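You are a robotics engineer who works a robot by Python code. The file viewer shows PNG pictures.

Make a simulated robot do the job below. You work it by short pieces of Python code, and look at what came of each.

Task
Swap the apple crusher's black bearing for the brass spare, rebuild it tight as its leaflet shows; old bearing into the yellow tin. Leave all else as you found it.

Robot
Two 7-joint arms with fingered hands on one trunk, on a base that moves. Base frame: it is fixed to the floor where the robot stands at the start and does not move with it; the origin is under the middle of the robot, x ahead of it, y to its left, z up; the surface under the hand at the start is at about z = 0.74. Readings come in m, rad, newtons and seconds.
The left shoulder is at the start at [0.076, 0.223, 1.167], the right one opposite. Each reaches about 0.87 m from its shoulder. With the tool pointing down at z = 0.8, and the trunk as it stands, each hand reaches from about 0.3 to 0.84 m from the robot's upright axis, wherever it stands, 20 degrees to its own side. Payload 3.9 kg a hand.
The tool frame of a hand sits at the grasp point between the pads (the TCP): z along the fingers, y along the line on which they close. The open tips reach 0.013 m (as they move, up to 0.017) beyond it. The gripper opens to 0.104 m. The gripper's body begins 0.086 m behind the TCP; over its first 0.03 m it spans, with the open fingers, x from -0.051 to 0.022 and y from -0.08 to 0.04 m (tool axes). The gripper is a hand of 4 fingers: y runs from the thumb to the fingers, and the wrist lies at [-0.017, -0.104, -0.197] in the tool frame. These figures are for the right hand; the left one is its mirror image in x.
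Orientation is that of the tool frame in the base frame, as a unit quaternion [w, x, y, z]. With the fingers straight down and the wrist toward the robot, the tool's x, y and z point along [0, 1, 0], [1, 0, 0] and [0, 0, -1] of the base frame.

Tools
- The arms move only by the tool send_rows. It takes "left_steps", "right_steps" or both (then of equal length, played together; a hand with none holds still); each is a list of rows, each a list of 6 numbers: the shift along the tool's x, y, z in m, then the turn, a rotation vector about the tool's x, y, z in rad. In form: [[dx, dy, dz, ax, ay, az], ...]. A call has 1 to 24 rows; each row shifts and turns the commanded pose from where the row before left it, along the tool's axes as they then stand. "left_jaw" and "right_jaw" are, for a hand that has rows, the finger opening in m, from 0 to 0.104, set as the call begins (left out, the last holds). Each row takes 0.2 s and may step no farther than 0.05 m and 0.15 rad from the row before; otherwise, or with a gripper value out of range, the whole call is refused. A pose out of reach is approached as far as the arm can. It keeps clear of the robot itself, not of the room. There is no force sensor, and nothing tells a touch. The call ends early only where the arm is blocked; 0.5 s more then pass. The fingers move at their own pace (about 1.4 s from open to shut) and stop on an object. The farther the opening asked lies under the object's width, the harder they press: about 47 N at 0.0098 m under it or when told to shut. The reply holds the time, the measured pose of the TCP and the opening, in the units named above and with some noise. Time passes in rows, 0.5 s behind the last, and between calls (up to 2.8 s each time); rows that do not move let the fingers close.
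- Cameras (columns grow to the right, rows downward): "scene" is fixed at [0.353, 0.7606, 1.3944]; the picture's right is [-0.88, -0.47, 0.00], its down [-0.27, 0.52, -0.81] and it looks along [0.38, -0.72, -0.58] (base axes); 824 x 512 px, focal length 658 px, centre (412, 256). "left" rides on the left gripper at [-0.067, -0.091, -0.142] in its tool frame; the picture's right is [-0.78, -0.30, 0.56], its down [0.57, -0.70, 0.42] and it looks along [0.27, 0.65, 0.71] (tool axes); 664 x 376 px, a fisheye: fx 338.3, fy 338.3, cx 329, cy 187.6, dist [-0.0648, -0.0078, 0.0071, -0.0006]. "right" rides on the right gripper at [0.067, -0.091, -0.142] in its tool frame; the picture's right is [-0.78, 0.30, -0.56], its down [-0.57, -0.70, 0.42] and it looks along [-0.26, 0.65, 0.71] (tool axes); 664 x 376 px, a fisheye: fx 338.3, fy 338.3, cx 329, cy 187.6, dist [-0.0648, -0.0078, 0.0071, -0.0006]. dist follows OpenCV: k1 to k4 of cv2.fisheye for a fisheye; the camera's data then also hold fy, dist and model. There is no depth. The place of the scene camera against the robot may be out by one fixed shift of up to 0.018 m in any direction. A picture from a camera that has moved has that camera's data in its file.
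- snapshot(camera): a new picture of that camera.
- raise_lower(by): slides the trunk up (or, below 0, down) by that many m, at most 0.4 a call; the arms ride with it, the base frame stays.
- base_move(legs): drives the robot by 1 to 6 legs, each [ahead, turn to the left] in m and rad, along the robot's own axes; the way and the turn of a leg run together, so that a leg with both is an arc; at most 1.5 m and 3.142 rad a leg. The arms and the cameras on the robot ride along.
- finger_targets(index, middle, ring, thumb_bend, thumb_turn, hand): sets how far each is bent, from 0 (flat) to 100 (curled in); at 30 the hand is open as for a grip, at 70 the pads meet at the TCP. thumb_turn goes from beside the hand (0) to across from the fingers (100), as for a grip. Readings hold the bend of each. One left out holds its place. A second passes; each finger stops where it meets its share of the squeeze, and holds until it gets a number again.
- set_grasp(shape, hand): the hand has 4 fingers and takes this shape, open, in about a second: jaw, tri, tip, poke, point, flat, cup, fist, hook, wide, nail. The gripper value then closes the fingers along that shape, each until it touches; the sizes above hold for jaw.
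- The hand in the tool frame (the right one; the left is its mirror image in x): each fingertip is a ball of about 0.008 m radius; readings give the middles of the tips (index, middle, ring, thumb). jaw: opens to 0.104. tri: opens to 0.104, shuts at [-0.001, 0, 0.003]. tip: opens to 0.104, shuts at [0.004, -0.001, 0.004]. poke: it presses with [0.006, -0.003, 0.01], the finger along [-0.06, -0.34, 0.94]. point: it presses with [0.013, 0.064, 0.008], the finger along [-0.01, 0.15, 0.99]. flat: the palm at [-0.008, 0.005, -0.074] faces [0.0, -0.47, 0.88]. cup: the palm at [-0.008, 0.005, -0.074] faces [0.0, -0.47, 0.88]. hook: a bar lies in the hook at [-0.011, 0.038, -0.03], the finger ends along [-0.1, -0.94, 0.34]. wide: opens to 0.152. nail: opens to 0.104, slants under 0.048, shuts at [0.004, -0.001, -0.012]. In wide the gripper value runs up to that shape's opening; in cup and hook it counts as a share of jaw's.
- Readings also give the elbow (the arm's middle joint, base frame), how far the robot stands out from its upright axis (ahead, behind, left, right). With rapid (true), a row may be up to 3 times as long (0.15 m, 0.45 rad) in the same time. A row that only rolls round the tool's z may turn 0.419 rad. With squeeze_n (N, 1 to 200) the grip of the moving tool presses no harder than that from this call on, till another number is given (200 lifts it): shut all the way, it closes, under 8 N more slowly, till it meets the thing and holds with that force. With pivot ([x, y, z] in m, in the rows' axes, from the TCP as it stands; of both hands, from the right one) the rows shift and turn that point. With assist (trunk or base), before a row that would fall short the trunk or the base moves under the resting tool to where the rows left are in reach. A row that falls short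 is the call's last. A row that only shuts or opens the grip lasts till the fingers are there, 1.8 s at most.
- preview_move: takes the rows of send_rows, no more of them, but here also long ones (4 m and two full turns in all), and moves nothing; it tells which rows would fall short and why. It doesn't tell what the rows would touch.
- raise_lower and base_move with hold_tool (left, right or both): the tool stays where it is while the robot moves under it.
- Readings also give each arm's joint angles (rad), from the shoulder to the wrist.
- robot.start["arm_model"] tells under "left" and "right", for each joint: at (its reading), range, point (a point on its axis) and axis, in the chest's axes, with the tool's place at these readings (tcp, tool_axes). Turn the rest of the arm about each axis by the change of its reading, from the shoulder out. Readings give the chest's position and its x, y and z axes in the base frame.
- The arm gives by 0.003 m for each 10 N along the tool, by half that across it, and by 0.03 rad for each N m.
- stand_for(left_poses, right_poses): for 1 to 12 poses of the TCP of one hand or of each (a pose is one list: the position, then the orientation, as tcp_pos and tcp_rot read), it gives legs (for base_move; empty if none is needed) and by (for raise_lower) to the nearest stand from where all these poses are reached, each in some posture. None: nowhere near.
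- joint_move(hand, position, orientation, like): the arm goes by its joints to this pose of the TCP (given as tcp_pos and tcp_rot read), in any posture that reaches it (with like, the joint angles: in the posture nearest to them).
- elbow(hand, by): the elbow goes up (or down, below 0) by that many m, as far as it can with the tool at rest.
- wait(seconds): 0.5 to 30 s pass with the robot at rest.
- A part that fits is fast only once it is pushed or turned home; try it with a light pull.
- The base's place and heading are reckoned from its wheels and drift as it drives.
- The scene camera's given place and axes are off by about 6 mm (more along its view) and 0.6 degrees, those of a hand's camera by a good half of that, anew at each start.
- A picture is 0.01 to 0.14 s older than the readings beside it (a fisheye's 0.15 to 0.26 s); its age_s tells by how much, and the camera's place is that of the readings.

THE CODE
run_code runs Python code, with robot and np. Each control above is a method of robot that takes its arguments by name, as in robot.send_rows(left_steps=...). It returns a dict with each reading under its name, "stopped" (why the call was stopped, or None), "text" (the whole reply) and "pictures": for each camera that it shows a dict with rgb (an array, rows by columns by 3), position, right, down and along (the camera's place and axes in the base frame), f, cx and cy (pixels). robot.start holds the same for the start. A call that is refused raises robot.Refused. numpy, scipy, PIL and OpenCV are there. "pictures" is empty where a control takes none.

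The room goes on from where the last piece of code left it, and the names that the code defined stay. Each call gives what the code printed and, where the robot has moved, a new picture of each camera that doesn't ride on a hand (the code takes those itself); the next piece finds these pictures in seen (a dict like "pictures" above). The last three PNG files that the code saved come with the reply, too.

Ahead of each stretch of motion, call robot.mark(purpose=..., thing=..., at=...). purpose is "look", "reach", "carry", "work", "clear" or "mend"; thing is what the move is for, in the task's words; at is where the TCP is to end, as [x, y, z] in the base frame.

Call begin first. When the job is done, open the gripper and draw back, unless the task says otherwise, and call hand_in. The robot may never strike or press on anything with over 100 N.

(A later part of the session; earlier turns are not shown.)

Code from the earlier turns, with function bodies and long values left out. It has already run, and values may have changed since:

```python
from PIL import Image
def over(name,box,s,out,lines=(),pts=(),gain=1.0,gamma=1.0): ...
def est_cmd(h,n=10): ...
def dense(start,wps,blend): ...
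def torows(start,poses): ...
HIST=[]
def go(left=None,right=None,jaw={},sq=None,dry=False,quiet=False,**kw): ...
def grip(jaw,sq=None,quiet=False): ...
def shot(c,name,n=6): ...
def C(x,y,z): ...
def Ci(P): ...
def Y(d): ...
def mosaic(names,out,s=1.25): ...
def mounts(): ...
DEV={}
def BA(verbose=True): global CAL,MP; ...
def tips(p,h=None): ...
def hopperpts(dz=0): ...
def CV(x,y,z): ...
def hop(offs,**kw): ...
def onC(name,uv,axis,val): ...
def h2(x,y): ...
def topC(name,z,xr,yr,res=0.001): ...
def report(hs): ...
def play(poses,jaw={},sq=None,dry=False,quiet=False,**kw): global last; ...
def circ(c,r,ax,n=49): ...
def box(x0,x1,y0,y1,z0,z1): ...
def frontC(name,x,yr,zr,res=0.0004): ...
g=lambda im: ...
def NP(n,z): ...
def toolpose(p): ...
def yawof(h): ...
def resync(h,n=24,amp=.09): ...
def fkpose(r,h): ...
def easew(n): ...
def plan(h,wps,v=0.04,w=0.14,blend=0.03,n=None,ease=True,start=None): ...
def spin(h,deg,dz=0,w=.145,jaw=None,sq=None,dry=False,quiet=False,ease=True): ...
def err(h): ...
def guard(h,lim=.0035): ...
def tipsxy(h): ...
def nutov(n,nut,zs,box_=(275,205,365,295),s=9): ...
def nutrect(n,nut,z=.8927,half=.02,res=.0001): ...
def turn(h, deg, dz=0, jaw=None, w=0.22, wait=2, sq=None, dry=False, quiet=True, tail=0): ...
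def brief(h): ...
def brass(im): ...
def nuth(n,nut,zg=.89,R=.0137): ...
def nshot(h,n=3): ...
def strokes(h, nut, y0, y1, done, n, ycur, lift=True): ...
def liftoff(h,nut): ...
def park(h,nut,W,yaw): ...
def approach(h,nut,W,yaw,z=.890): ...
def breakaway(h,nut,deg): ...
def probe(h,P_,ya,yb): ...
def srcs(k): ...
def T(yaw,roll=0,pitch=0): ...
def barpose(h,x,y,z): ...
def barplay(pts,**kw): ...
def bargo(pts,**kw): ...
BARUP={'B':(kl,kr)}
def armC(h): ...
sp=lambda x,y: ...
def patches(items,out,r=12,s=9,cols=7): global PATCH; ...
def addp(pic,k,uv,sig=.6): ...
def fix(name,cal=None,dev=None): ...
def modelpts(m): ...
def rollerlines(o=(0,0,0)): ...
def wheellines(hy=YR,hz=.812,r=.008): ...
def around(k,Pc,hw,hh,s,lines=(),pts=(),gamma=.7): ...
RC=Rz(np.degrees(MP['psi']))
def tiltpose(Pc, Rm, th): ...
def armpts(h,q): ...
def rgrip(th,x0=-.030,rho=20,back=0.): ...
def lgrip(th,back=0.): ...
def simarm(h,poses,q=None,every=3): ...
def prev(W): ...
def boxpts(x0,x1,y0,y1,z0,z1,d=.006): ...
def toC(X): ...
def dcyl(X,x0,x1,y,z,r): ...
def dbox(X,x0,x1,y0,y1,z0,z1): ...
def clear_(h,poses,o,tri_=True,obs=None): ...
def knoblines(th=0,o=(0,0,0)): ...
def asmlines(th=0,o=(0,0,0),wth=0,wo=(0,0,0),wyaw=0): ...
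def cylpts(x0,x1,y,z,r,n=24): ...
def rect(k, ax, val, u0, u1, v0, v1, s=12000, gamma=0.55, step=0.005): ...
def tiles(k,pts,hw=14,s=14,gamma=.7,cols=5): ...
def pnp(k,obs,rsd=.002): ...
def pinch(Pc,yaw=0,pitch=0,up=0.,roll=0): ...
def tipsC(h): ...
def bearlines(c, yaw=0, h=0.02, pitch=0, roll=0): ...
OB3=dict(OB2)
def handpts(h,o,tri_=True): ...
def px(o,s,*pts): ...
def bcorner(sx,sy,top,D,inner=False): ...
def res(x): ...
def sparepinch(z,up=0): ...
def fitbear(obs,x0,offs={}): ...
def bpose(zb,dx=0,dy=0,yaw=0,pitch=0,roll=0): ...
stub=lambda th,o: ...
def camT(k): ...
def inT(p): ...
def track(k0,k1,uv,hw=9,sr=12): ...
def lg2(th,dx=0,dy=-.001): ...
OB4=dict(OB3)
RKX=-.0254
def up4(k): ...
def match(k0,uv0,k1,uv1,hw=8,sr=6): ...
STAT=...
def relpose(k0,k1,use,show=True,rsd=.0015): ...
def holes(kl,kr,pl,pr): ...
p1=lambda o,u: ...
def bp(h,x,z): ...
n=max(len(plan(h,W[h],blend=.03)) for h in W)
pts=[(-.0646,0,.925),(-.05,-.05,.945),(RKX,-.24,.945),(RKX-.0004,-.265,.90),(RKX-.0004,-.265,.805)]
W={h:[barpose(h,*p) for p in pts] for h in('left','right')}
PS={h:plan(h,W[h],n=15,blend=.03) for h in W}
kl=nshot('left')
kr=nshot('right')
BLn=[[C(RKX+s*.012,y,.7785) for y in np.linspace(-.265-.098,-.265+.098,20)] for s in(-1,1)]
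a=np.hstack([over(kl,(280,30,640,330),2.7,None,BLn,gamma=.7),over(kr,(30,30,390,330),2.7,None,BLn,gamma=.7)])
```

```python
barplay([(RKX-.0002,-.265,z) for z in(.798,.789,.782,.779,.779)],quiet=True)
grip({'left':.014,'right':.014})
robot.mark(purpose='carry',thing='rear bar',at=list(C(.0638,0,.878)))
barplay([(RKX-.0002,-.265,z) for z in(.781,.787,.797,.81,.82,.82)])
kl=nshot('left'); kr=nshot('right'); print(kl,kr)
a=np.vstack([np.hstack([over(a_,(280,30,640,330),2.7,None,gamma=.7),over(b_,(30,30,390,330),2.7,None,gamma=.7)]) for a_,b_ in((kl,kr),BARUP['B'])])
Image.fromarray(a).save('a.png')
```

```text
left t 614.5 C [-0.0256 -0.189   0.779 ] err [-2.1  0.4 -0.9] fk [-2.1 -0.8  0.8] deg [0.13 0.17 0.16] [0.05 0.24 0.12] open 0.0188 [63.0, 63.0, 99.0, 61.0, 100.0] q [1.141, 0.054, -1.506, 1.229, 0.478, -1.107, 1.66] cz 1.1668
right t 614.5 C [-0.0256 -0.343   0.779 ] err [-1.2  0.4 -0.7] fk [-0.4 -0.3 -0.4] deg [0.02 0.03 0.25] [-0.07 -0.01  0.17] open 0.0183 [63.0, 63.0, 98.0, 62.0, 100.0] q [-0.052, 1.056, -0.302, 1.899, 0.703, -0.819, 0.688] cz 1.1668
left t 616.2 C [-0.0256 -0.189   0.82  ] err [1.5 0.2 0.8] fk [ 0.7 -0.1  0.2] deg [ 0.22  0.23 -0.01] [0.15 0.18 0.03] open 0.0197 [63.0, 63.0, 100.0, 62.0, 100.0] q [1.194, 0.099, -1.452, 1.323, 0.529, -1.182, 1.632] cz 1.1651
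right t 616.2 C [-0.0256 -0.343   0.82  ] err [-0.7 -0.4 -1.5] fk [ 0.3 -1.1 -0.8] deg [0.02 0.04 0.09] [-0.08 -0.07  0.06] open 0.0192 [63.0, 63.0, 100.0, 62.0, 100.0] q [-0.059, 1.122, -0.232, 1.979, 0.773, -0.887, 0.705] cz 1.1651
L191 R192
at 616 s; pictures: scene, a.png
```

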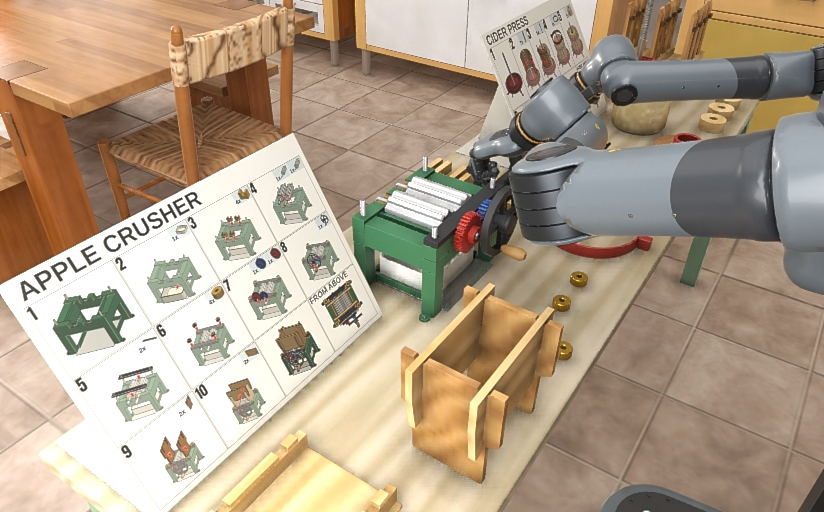

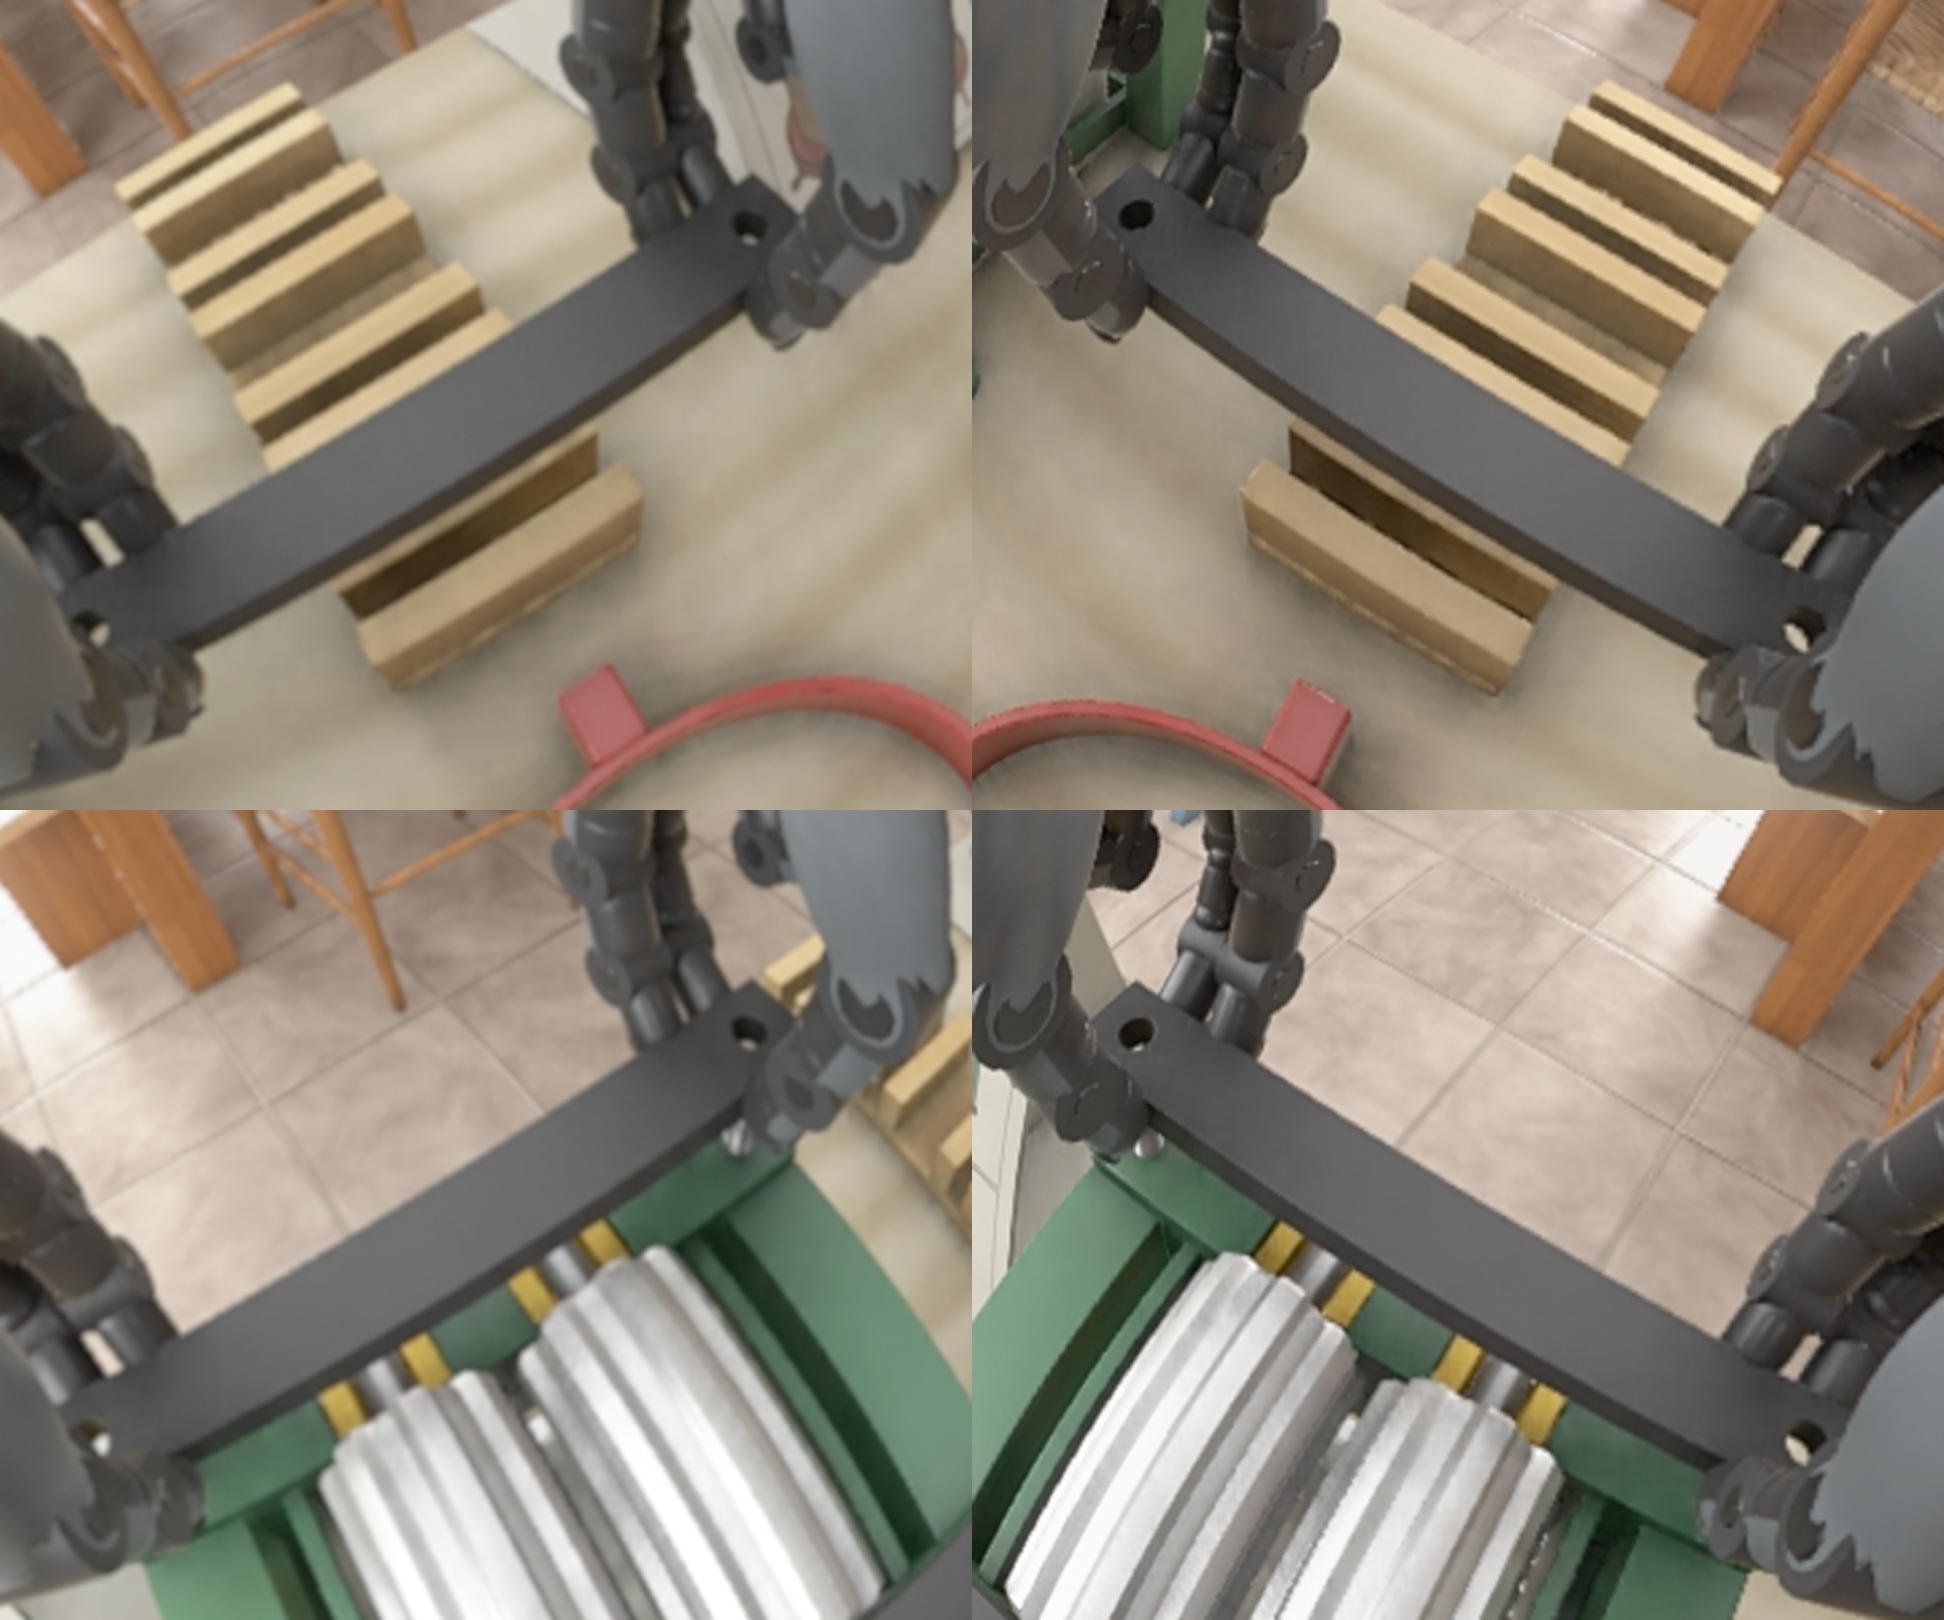

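```python
pts=[(RKX+.01,-.265,.925),(.03,-.17,.945),(.0638,-.02,.94),(.0638,0,.925),(.0638,0,.911)]
W={h:[barpose(h,*p) for p in pts] for h in('left','right')}
PS={h:plan(h,W[h],n=15,blend=.03)+[barpose(h,.0638,0,z) for z in(.909,.908,.908)] for h in W}
r=prev(PS); assert 'every row' in r['text']
for h in W: clear_(h,PS[h][:13],.02,True,obs=OB4)
play(PS)
kl=nshot('left'); kr=nshot('right'); print(kl,kr)
a=np.vstack([np.hstack([over(a_,(200,0,664,376),2.1,None,gamma=.7),over(b_,(0,0,464,376),2.1,None,gamma=.7)]) for a_,b_ in((kl,kr),BARUP['B'])])
Image.fromarray(a).save('a.png')
rows=[]
for kl_,kr_,z in((kl,kr,.908),('L88','R89',.912),('L86','R87',.8958)):
    rows.append(np.hstack([tiles(k,{'BL':(.064,.085,z),'BR':(.064,-.0859,z)},hw=20,s=12,cols=2) for k in(kl_,kr_)]))
Image.fromarray(np.vstack(rows)).save('b.png')
```

```text
18 ['every row is in reach']
left {'red': (0.0913, 9), 'frame': (0.0324, 0), 'studs': (0.0222, 12), 'hopper': (0.1819, 12), 'table': (0.0803, 0), 'lroll': (0.0414, 12), 'wheel': (0.0568, 0), 'hub': (0.0957, 0), 'knob': (0.1279, 0), 'rroll': (0.0418, 8), 'ring': (0.0603, 0)}
right {'red': (0.1293, 12), 'frame': (0.0475, 12), 'studs': (0.0242, 12), 'hopper': (0.2785, 12), 'table': (0.08, 0), 'lroll': (0.0888, 12), 'wheel': (0.1181, 12), 'hub': (0.1373, 12), 'knob': (0.1769, 12), 'rroll': (0.052, 12), 'ring': (0.0602, 0)}
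left t 620.2 C [0.0638 0.076  0.908 ] err [-0.5 -0.6 -0.6] fk [-1.  -0.9  0.4] deg [ 0.14  0.32 -0.01] [ 0.08  0.16 -0.04] open 0.0197 [63.0, 63.0, 100.0, 62.0, 100.0] q [1.093, 0.757, -1.162, 1.66, 0.778, -1.08, 1.176] cz 1.1671
right t 620.2 C [ 0.0638 -0.078   0.908 ] err [-0.1 -1.  -1.2] fk [-0.3 -1.  -0. ] deg [0.02 0.03 0.25] [-0.05 -0.01  0.19] open 0.0185 [63.0, 63.0, 100.0, 62.0, 100.0] q [0.726, 0.721, -0.749, 1.782, 0.55, -1.307, 1.093] cz 1.1671
L193 R194
at 620 s; pictures: scene, a.png, b.png
```

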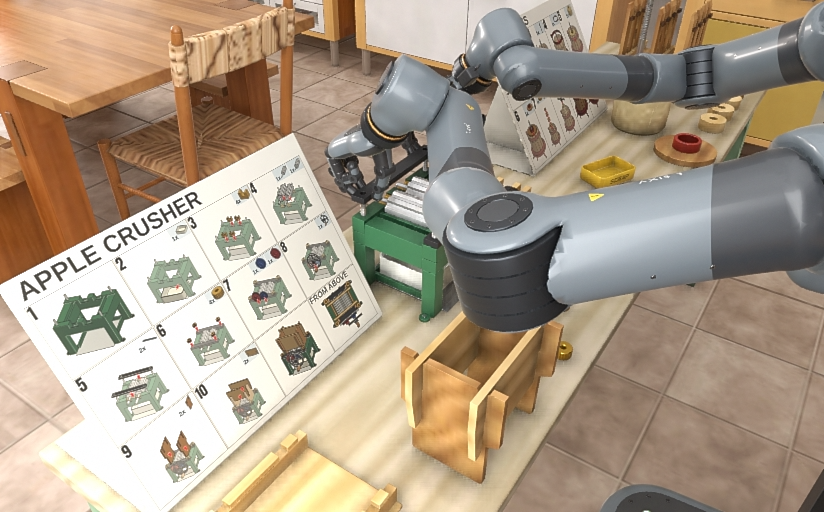

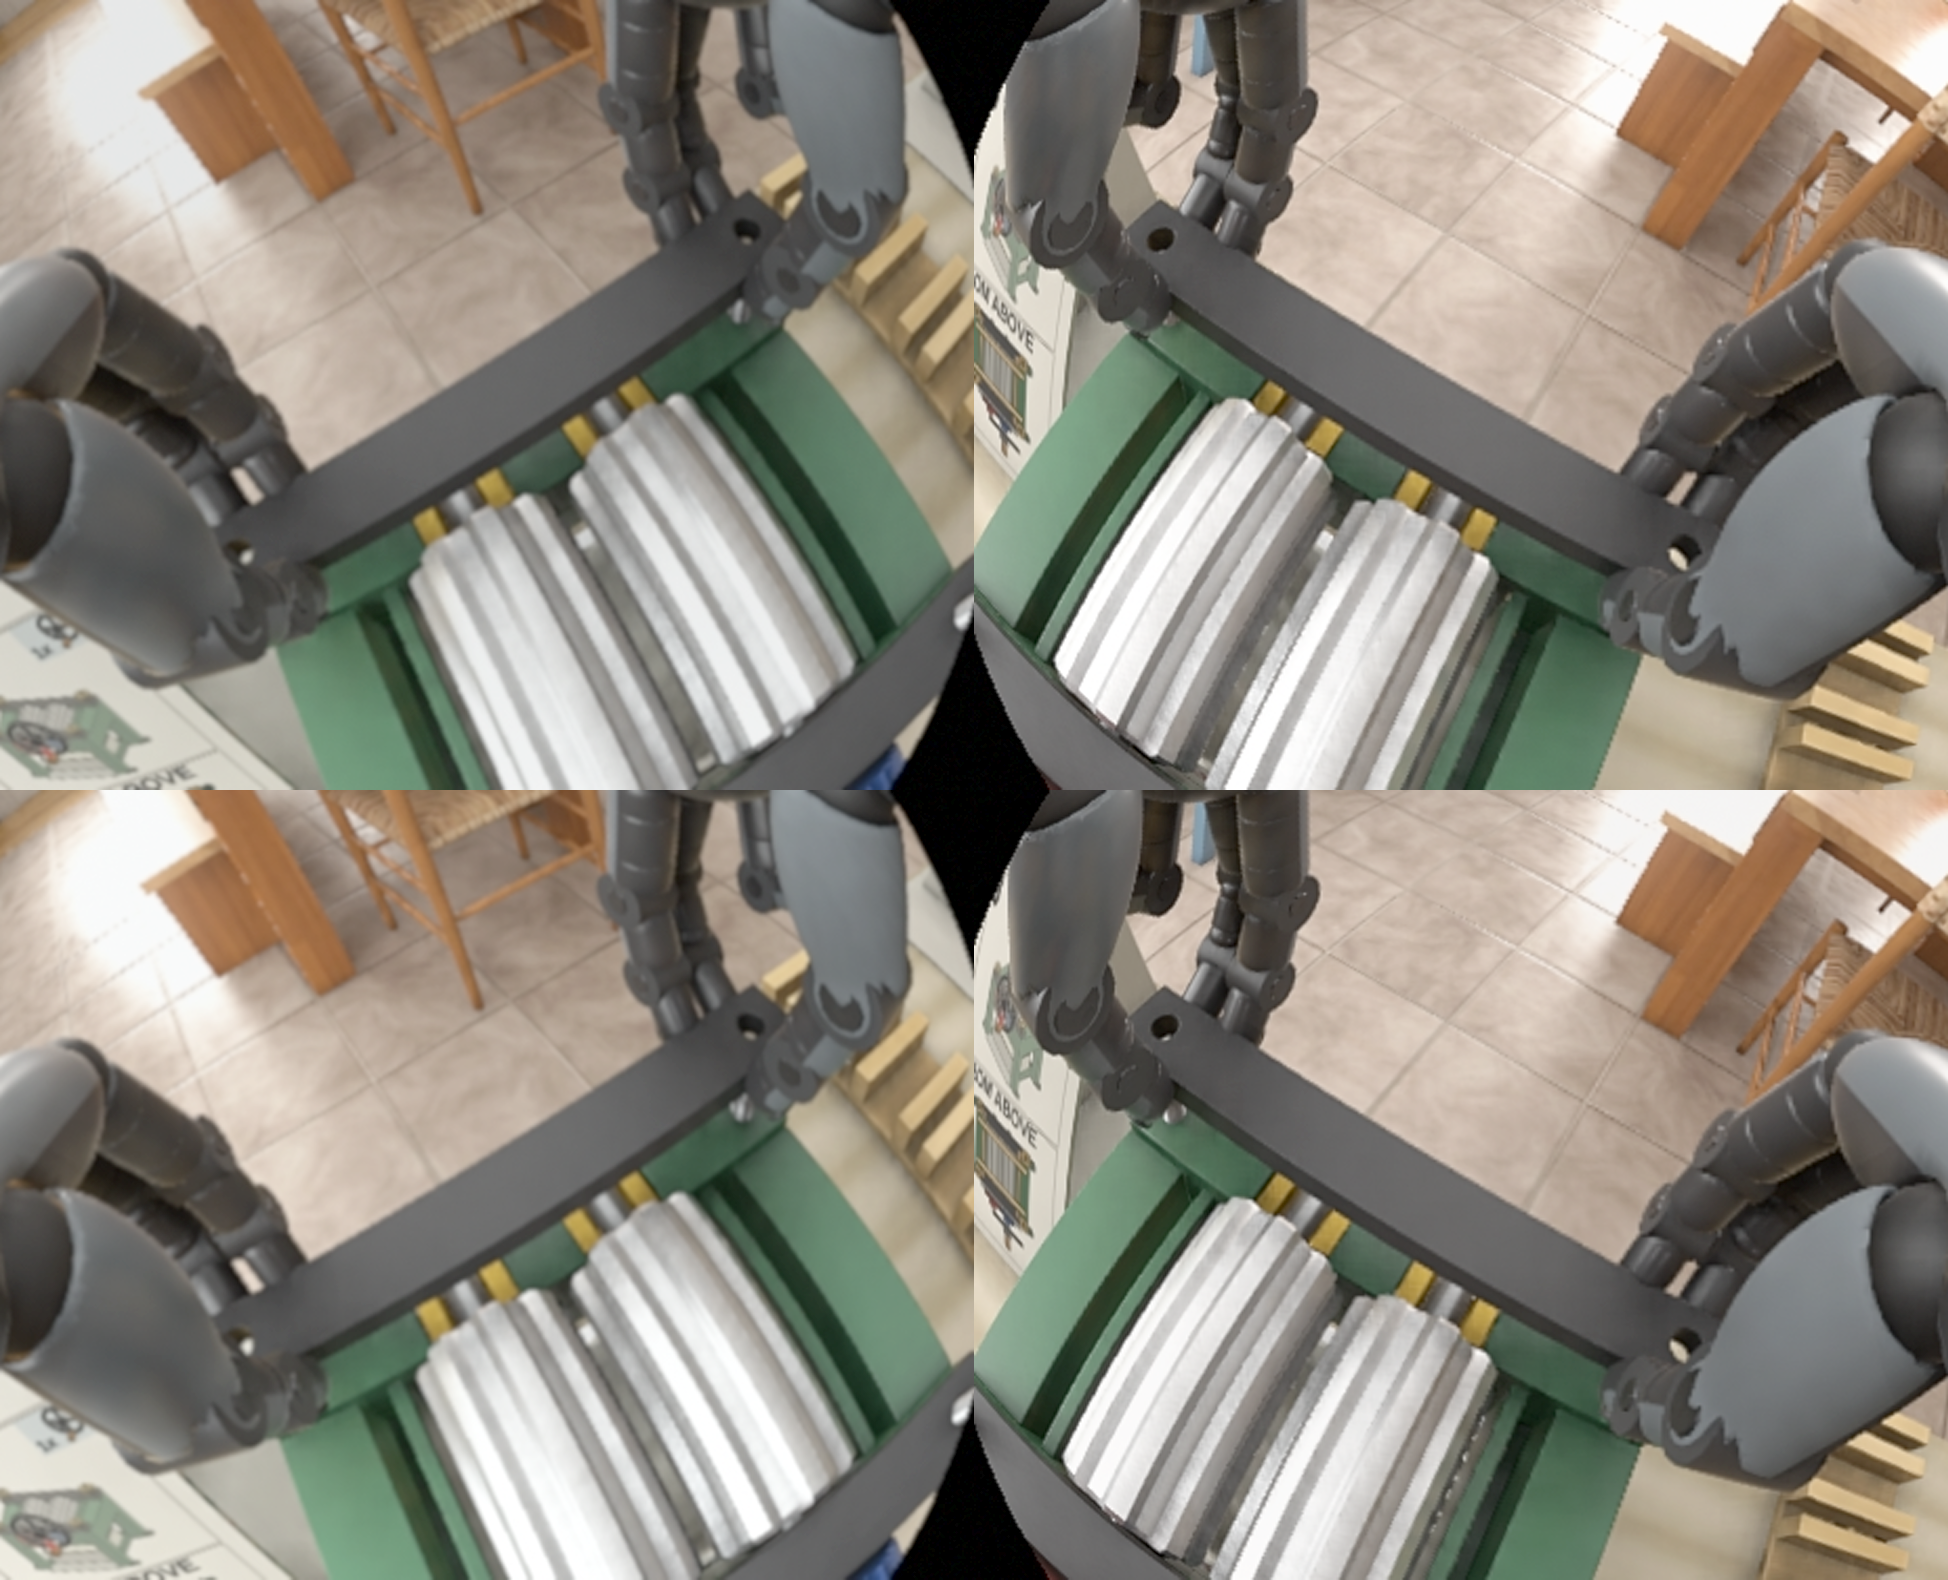

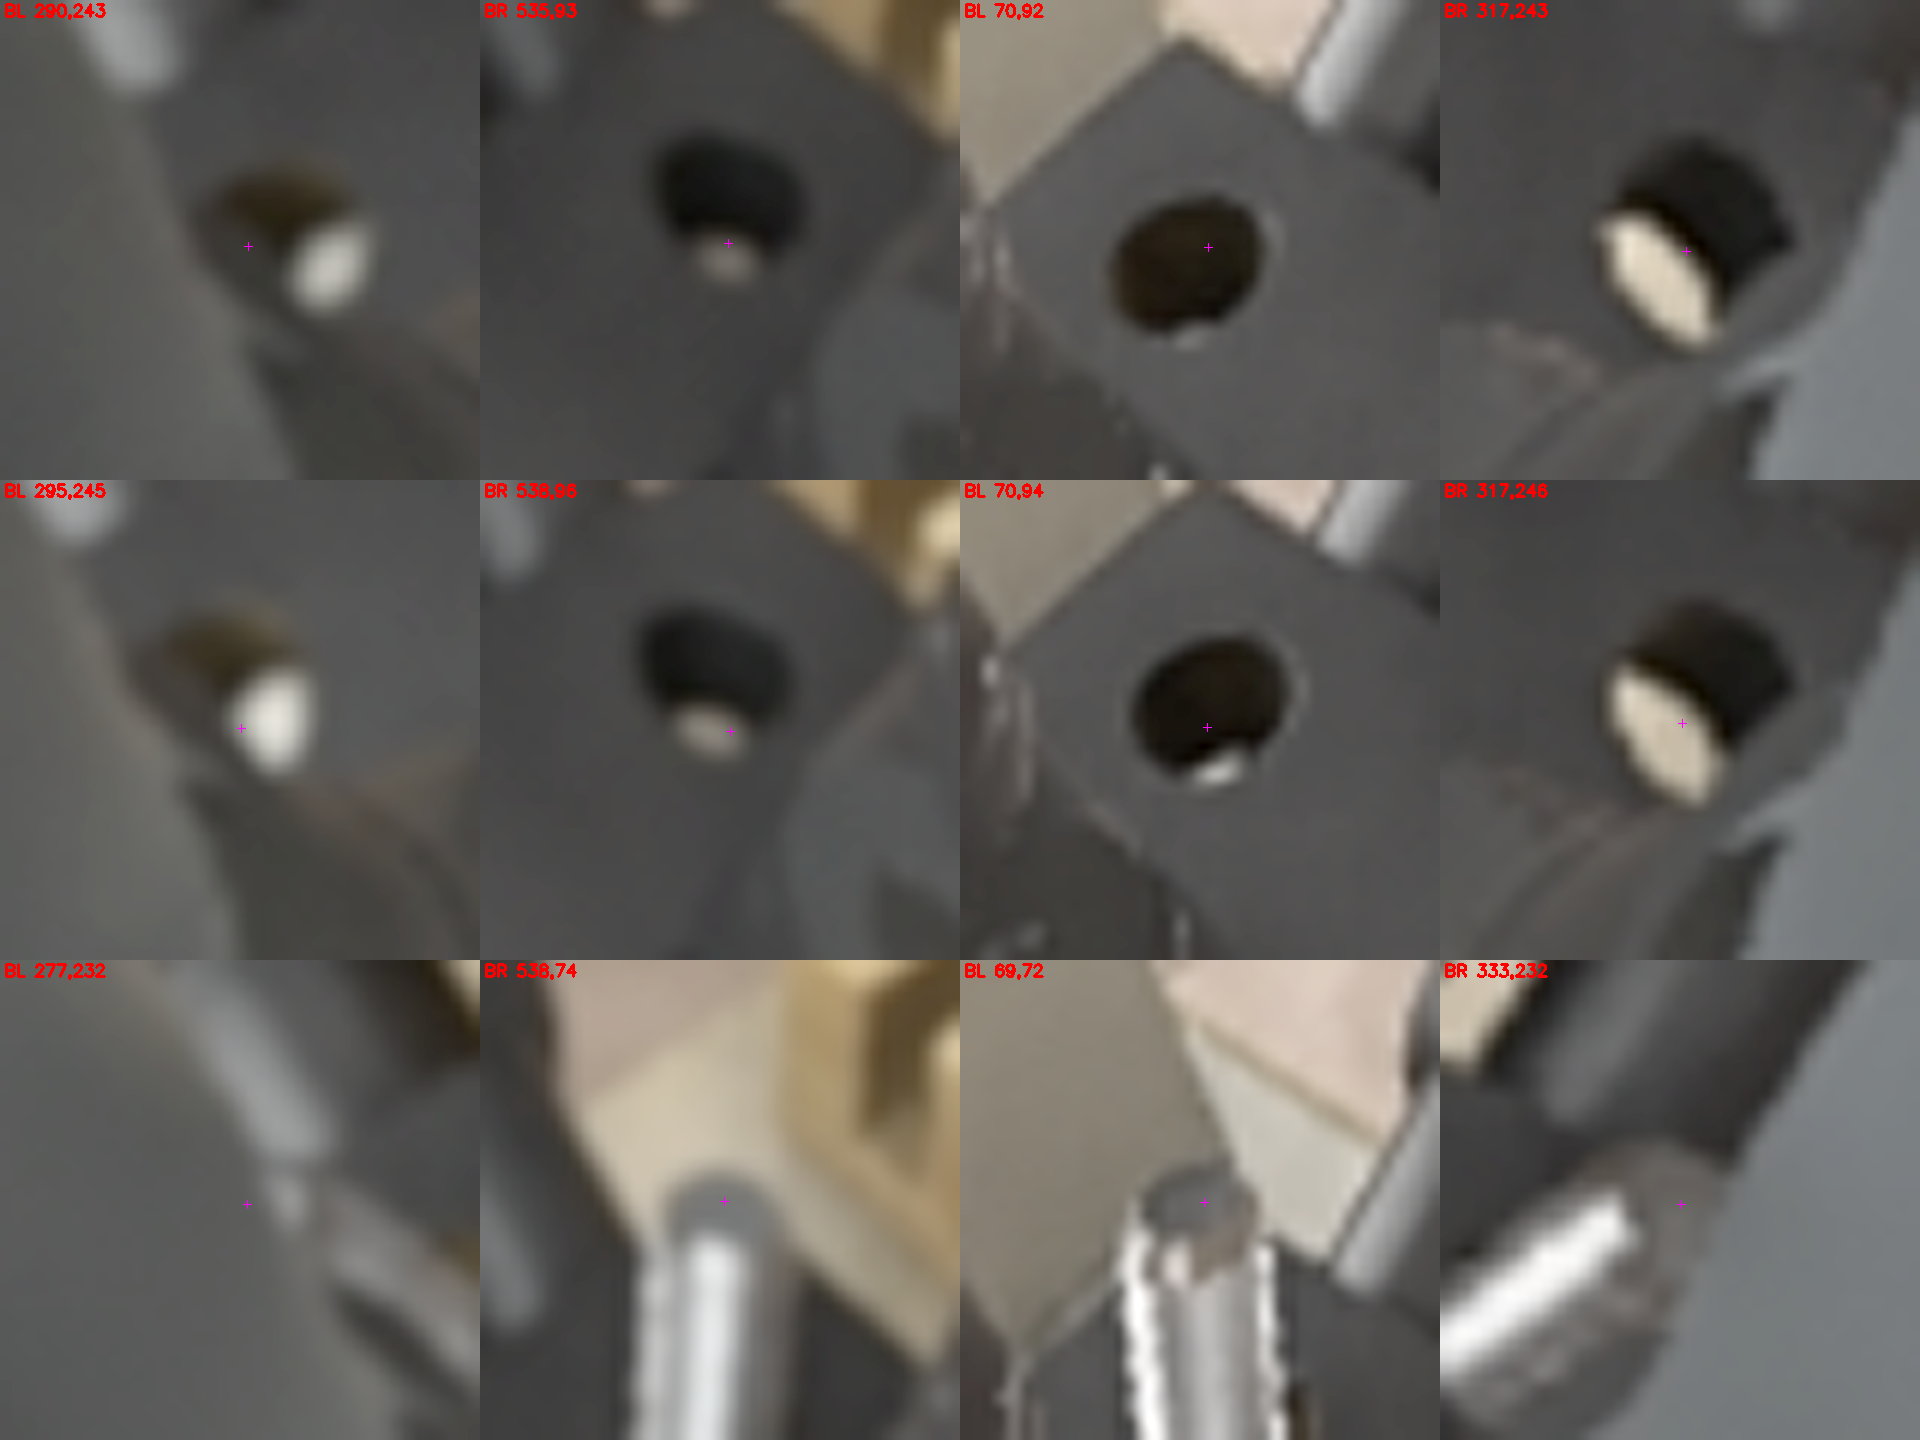

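```python
print(STAT)
def feats(k,uvz): return [tuple(onC(k,uv,2,z)) for uv,z in uvz]
def p_(o,s,u,v): return (o[0]+u/s-.5,o[1]+v/s-.5)
# features in L88 (bottom-left panel) and R89
FL_=feats('L88',[(p_((200,0),2.1,u,v-790),z) for u,v,z in[(787,1125,.8697),(710,1180,.8697),(690,1195,.8697),(365,1388,.8697),(385,1385,.8697),(280,1440,.865),(592,1252,.8697),(615,1232,.8697),(515,1295,.8697),(425,1338,.8697),(652,1205,.8697),(895,1420,.865),(950,1365,.865),(455,1565,.865),(588,1335,.84)]])
FR_=feats('R89',[(p_((0,0),2.1,u-974,v-790),z) for u,v,z in[(1133,1128,.8697),(1183,1165,.8697),(1213,1185,.8697),(1258,1200,.8697),(1325,1255,.8697),(1395,1295,.8697),(1470,1338,.8697),(1490,1345,.8697),(1520,1388,.8697),(1550,1403,.8697),(1640,1445,.8697),(1025,1425,.865),(1330,1335,.84),(1275,1215,.8697)]])
relpose('L88',kl,FL_); relpose('R89',kr,FR_)
a=holes(kl,kr,px((535,93),12,(248,208))+px((290,243),12,(288,240)),px((317,243),12,(255,240))+px((70,92),12,(227,270)))
c=holes('L88','R89',px((538,96),12,(235,202))+px((295,245),12,(232,205)),px((317,246),12,(258,222))+px((70,94),12,(250,230)))
print(((a-c)*1000).round(1))
```

```text
{'bFLl': (-0.0725, 0.038, 0.867), 'bFLr': (-0.0725, 0.016, 0.867), 'wFL': (-0.076, 0.098, 0.8697), 'wFR': (-0.076, -0.098, 0.8697), 'wBL': (0.076, 0.098, 0.8697), 'wBR': (0.076, -0.098, 0.8697), 'wBLi': (0.052, 0.065, 0.8697), 'wBRi': (0.052, -0.065, 0.8697), 'nBL': (0.076, 0.042, 0.8697), 'nBR': (0.076, -0.042, 0.8697), 'nBm': (0.076, 0, 0.8697), 'shL': (0.083, 0.0268, 0.865), 'rl1': (0.049, 0.035, 0.886), 'rl2': (-0.049, 0.035, 0.886), 'shF': (-0.104, 0.0268, 0.8627), 'redL': (-0.085, 0.058, 0.87), 'sbFL': (-0.064, 0.0859, 0.872), 'sbFR': (-0.064, -0.0859, 0.872), 'sBL': (0.064, 0.0859, 0.893), 'sBR': (0.064, -0.0859, 0.893), 'sbBL': (0.064, 0.0859, 0.872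), 'sbBR': (0.064, -0.0859, 0.872), 'fFL': (-0.064, 0.107, 0.7465), 'fFR': (-0.064, -0.107, 0.7465), 'fBL': (0.064, 0.107, 0.7465), 'fBR': (0.064, -0.107, 0.7465), 'tray': (-0.105, 0.07, 0.76), 'nutFR': (-0.225, -0.115, 0.753), 'nutBR': (-0.225, -0.045, 0.753), 'nutFL': (-0.225, 0.025, 0.753), 'lug': (-0.075, -0.27, 0.755), 'wFLi': (-0.052, 0.065, 0.8697), 'wFRi': (-0.052, -0.065, 0.8697), 'redT': (-0.085, 0.045, 0.89), 'redL2': (-0.091, 0.058, 0.865), 'legFL': (-0.076, 0.098, 0.745), 'trayL': (-0.107, 0.068, 0.765)}
L193 shift [0.9 1.  3.4] [-0.01  0.01 -0.05] [((np.float64(0.05256485474250118), np.float64(-0.09891229754149447), np.float64(0.8697)), 0.9), ((np.float64(0.05373664841919523), np.float64(-0.06103710680023738), np.float64(0.8697)), 0.2), ((np.float64(0.05358432934452263), np.float64(-0.05196056470508876), np.float64(0.8697)), 0.6), ((np.float64(0.05493343204075152), np.float64(0.06696554095432936), np.float64(0.8697)), 0.1), ((np.float64(0.05270253936149624), np.float64(0.060920068708033556), np.float64(0.8697)), 0.1), ((np.float64(0.05372111383474028), np.float64(0.10022422752499266), np.float64(0.865)), 2.3), ((np.float64(0.056269542930540595), np.float64(-0.014081933972574887), np.float64(0.8697)), 0.3), ((np.float64(0.057697775071718124), np.float64(-0.0238607734880631), np.float64(0.8697)), 0.7), ((np.float64(0.05766021327902905), np.float64(0.013354349853988168), np.float64(0.8697)), 0.8), ((np.float64(0.060272555240029765), np.float64(0.04373583467579556), np.float64(0.8697)), 1.1), ((np.float64(0.05831109042112122), np.float64(-0.03922071158754869), np.float64(0.8697)), 0.5), ((np.float64(-0.049522138788626234), np.float64(-0.07235434969005627), np.float64(0.865)), 0.3), ((np.float64(0.04323078615727308), np.float64(-0.003463738586096988), np.float64(0.84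)), 0.7)]
R194 shift [ 1.1 -0.5  0.7] [-0.06  0.03  0.05] [((np.float64(0.051876355748937314), np.float64(0.07078238871244515), np.float64(0.8697)), 0.6), ((np.float64(0.052668222848783974), np.float64(0.05720838156974696), np.float64(0.8697)), 0.0), ((np.float64(0.05758931233499319), np.float64(0.041247573409523355), np.float64(0.8697)), 0.6), ((np.float64(0.05497934681765371), np.float64(0.012736706348137491), np.float64(0.8697)), 0.5), ((np.float64(0.056193857238886605), np.float64(-0.011977844157995476), np.float64(0.8697)), 0.6), ((np.float64(0.05654473466538969), np.float64(-0.037658261956642874), np.float64(0.8697)), 0.5), ((np.float64(0.05777133730569142), np.float64(-0.0438688287940504), np.float64(0.8697)), 0.5), ((np.float64(0.05034388195249741), np.float64(-0.06730311982017936), np.float64(0.8697)), 0.3), ((np.float64(0.051045215422569026), np.float64(-0.09787669428437792), np.float64(0.8697)), 2.3), ((np.float64(-0.050479268098443025), np.float64(0.06964360397687393), np.float64(0.865)), 0.4), ((np.float64(0.0433102073306704), np.float64(0.003281169059226652), np.float64(0.84)), 0.8), ((np.float64(0.056719337437503584), np.float64(0.03352294740980599), np.float64(0.8697)), 0.7)]
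L193 [ 0.0645 -0.0854  0.9127] [[0.8, 1.3], [0.8, -1.6]]
L193 [0.0645 0.0848 0.9086] [[1.1, 1.8], [1.0, -1.7]]
L88 [ 0.0645 -0.0854  0.9148] [[0.6, 0.9], [0.5, -1.0]]
L88 [0.0636 0.0833 0.9154] [[0.5, 0.9], [0.5, -0.9]]
[[ 0.   0.  -2.1]
 [ 0.9  1.5 -6.8]]
at 620 s; pictures: none, as the robot has not moved
```

```python
def rp(k0,k1,use):
    relpose(k0,k1,use,show=False); print(k1,'shift',(RC.T@DEV[k1][:3]*1000).round(1),np.degrees(DEV[k1][3:]).round(2))
for k0,k1,F_ in(('L86',kl,FL_),('R87',kr,FR_),('L86','L88',FL_),('R87','R89',FR_)): rp(k0,k1,F_)
a=holes(kl,kr,px((535,93),12,(248,208))+px((290,243),12,(288,240)),px((317,243),12,(255,240))+px((70,92),12,(227,270)))
c=holes('L88','R89',px((538,96),12,(235,202))+px((295,245),12,(232,205)),px((317,246),12,(258,222))+px((70,94),12,(250,230)))
print(((a-c)*1000).round(1))
print('stud BR',onC('L86',px((538,74),12,(243,250))[0],2,.8958),onC('R87',px((333,232),12,(215,250))[0],2,.8958),'BL',onC('R87',px((69,72),12,(238,245))[0],2,.8958))
holes('L86','R87',px((538,74),12,(243,250)),px((333,232),12,(215,250)))
for z in(.908,.910,.912): print(z,'BL hole',onC(kr,px((70,92),12,(227,270))[0],2,z).round(4),'BR hole',onC(kl,px((535,93),12,(248,208))[0],2,z).round(4),onC(kr,px((317,243),12,(255,240))[0],2,z).round(4))
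```

```text
L193 shift [-0.6  1.1  0.7] [ 0.01 -0.03 -0.07]
R194 shift [ 1.  -0.   0.4] [ 0. -0. -0.]
L88 shift [ 0.8 -0.4 -1.3] [ 0.06 -0.01 -0.8 ]
Traceback (most recent call last):
  File "code173", line 3, in rp
    relpose(k0,k1,use,show=False); print(k1,'shift',(RC.T@DEV[k1][:3]*1000).round(1),np.degrees(DEV[k1][3:]).round(2))
    ~~~~~~~^^^^^^^^^^^^^^^^^^^^^^
  File "code155", line 12, in relpose
    s=least_squares(lambda x:np.r_[(proj(cam(x),X)-U).ravel()/.3,x[3:]/rsd,x[:3]/.003],np.zeros(6),x_scale=.001,loss='soft_l1',f_scale=1.5)
  File "code155", line 12, in <lambda>
    s=least_squares(lambda x:np.r_[(proj(cam(x),X)-U).ravel()/.3,x[3:]/rsd,x[:3]/.003],np.zeros(6),x_scale=.001,loss='soft_l1',f_scale=1.5)
                                    ~~~~^^^^^^^^^^
  File "code3", line 8, in proj
    X=np.asarray(X,float); c=(X-p['position'])@camR(p).T
                              ~^~~~~~~~~~~~~~
ValueError: operands could not be broadcast together with shapes (0,) (3,)
at 620 s; pictures: none, as the robot has not moved
```

```python
for k in(kl,kr,'L88','R89'): DEV.pop(k,None)
print('stud BR',onC('L86',px((538,74),12,(243,250))[0],2,.8958).round(4),onC('R87',px((333,232),12,(215,250))[0],2,.8958).round(4),'BL',onC('R87',px((69,72),12,(238,245))[0],2,.8958).round(4))
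for z in(.9075,.9085,.9095): print(z,'BL hole',onC(kr,px((70,92),12,(227,270))[0],2,z).round(4),onC(kl,px((290,243),12,(288,240))[0],2,z).round(4),'BR hole',onC(kl,px((535,93),12,(248,208))[0],2,z).round(4),onC(kr,px((317,243),12,(255,240))[0],2,z).round(4))
WLn=[[C(.052,y,.8697) for y in np.linspace(-.098,.098,30)]]+[[C(x,s*.098,.8697) for x in np.linspace(.052,.076,5)] for s in(-1,1)]+[circ((.064,s*.0859,.8697),.004,2) for s in(-1,1)]+[circ((.064,s*.0859,.9085),.0045,2) for s in(-1,1)]+[[C(x,s*.098,.865) for x in np.linspace(-.052,.052,15)] for s in(-1,1)]
Image.fromarray(np.vstack([np.hstack([around(kl,C(.064,-.08,.885),50,50,9,WLn),around(kr,C(.064,.08,.885),50,50,9,WLn)]),np.hstack([around(kl,C(.05,.08,.885),50,50,9,WLn),around(kr,C(.05,-.08,.885),50,50,9,WLn)])])).save('a.png')
```

```text
stud BR [ 0.0636 -0.0854  0.8958] [ 0.0631 -0.0848  0.8958] BL [0.0636 0.0852 0.8958]
0.9075 BL hole [0.0625 0.0853 0.9075] [0.0636 0.0832 0.9075] BR hole [ 0.066  -0.088   0.9075] [ 0.065  -0.0862  0.9075]
0.9085 BL hole [0.0619 0.0845 0.9085] [0.063  0.0828 0.9085] BR hole [ 0.0654 -0.0873  0.9085] [ 0.0645 -0.0859  0.9085]
0.9095 BL hole [0.0613 0.0837 0.9095] [0.0624 0.0825 0.9095] BR hole [ 0.0648 -0.0866  0.9095] [ 0.0639 -0.0856  0.9095]
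at 620 s; pictures: a.png
```

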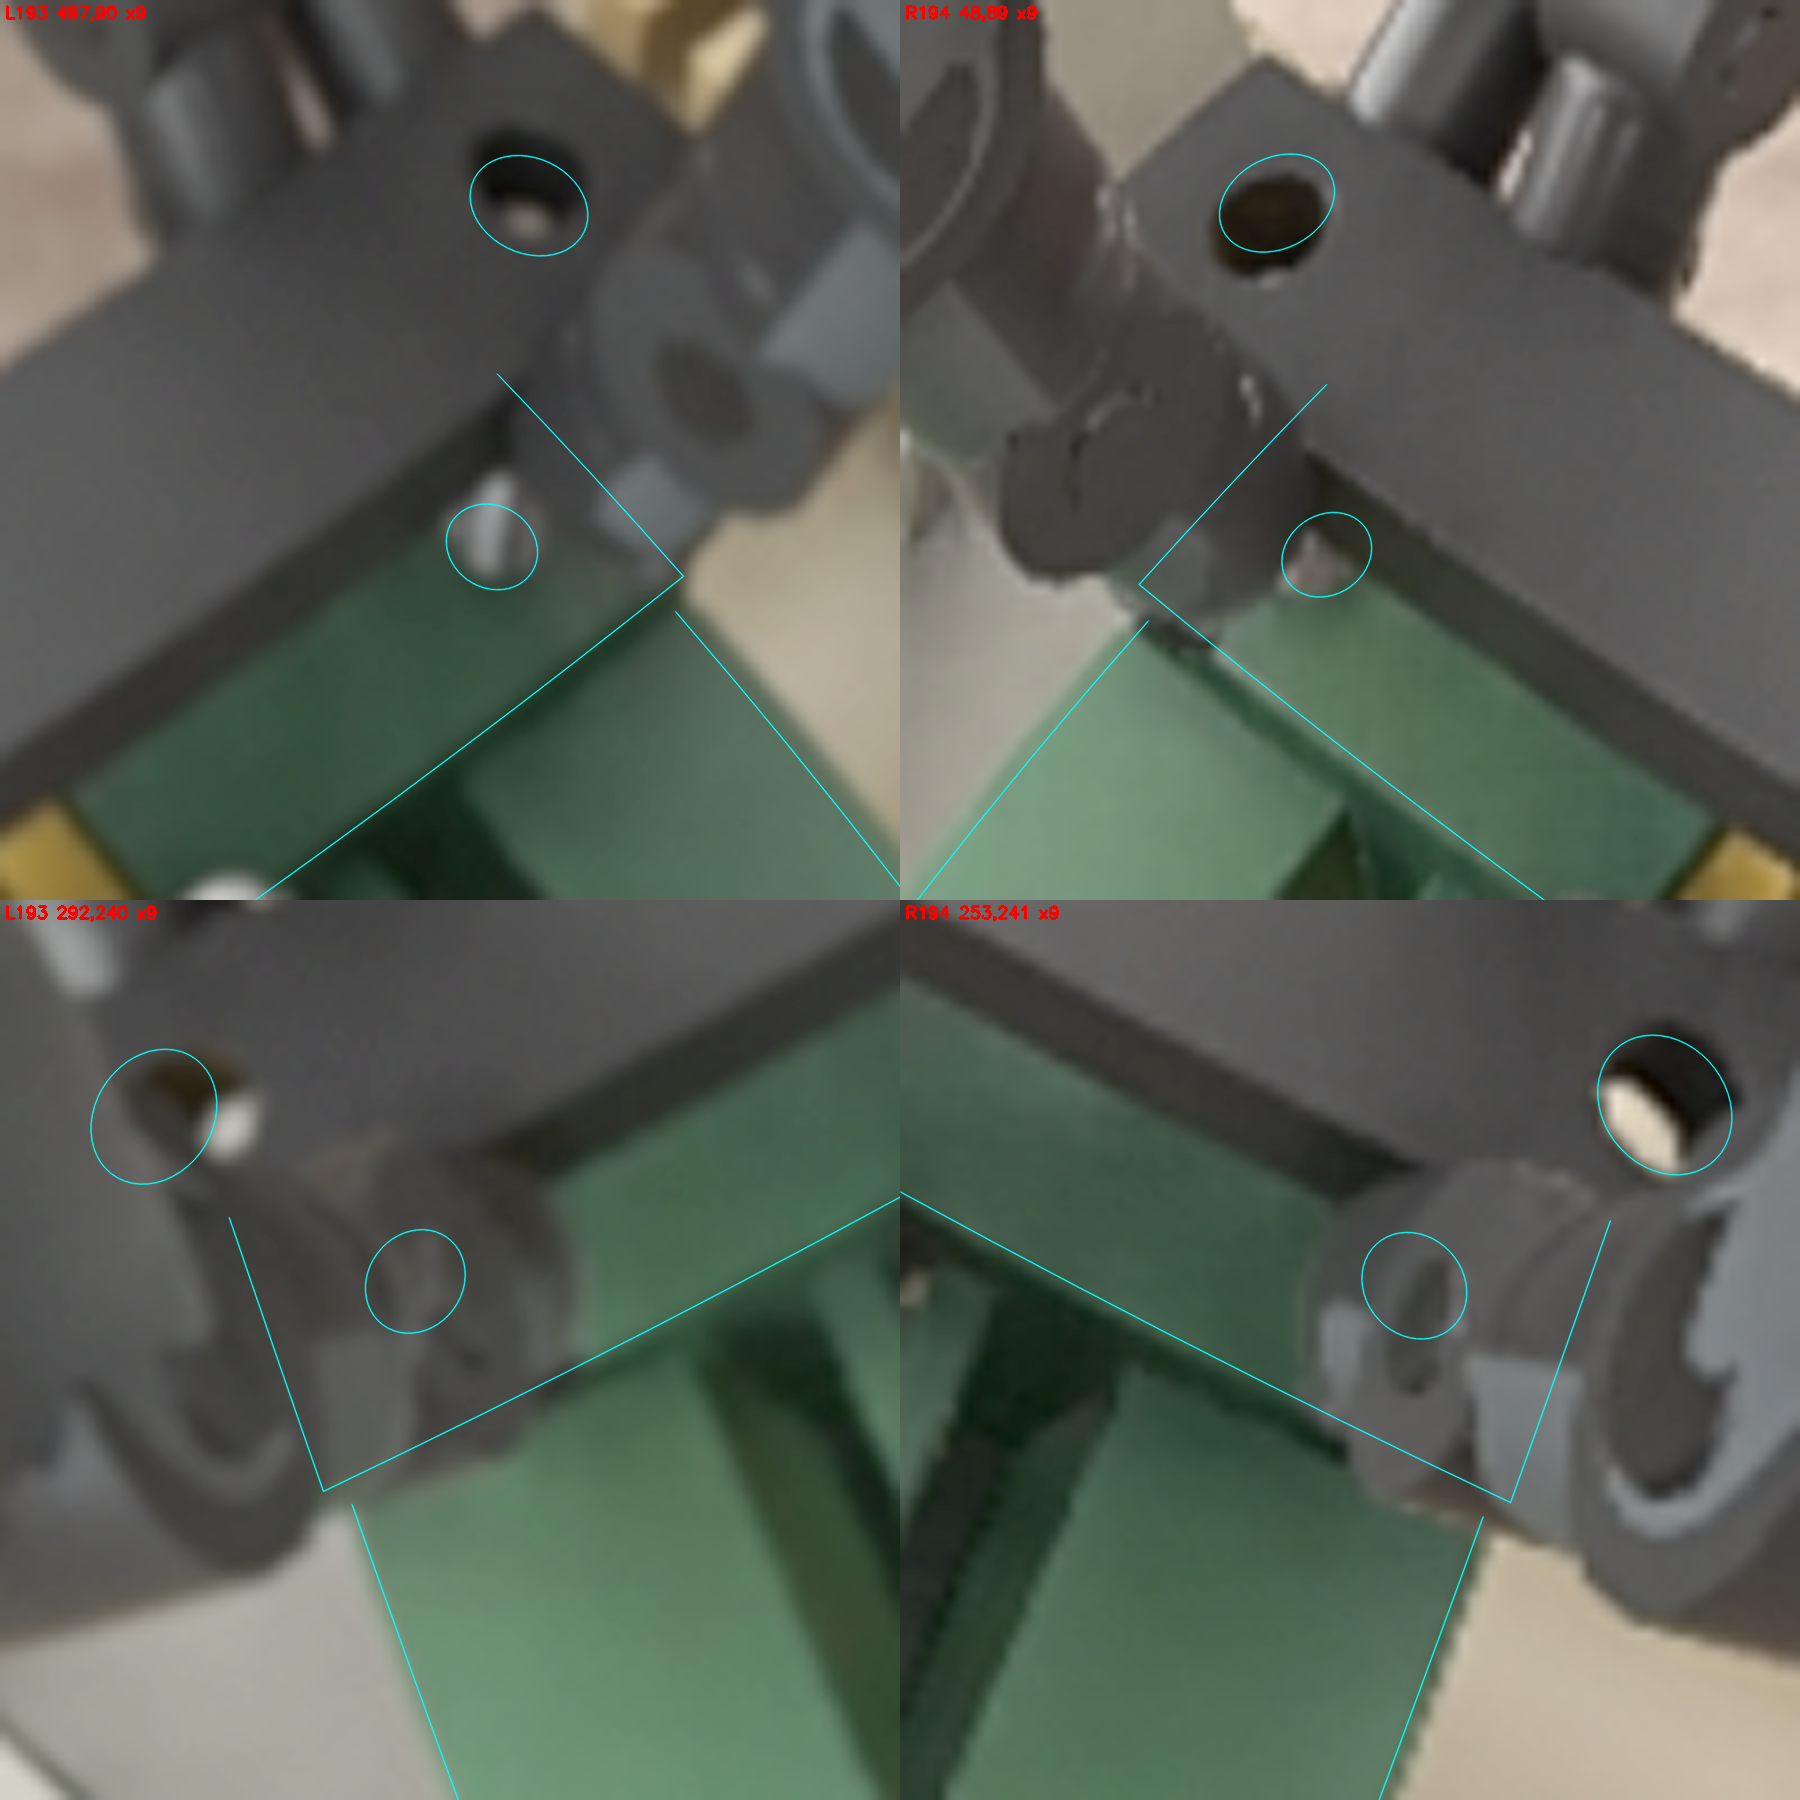

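```python
OFFB={'left':np.array([.0005,.0004]),'right':np.array([-.0005,.0004])}
play({h:[bp(h,.0638,z) for z in(.907,.9055,.904,.9025,.901,.8995,.8995,.8995)] for h in('left','right')})
kl=nshot('left'); kr=nshot('right'); print(kl,kr)
Image.fromarray(np.hstack([tiles(k,{'BL':(.064,.085,.9),'BR':(.064,-.0859,.9)},hw=20,s=12,cols=2) for k in(kl,kr)])).save('a.png')
```

```text
left t 622.2 C [0.0643 0.0764 0.8995] err [-0.4  0.7  0.7] fk [-0.5  1.2  0.7] deg [ 0.14  0.32 -0.01] [0.12 0.22 0.03] open 0.0193 [63.0, 64.0, 100.0, 62.0, 100.0] q [1.082, 0.754, -1.168, 1.649, 0.768, -1.066, 1.175] cz 1.1671
right t 622.2 C [ 0.0633 -0.0776  0.8995] err [ 0.2  0.6 -2. ] fk [ 0.2 -0.8 -0.2] deg [0.02 0.03 0.25] [-0.05 -0.16  0.17] open 0.0185 [62.0, 63.0, 100.0, 62.0, 100.0] q [0.714, 0.714, -0.757, 1.773, 0.532, -1.29, 1.096] cz 1.1671
L195 R196
at 622 s; pictures: scene, a.png
```

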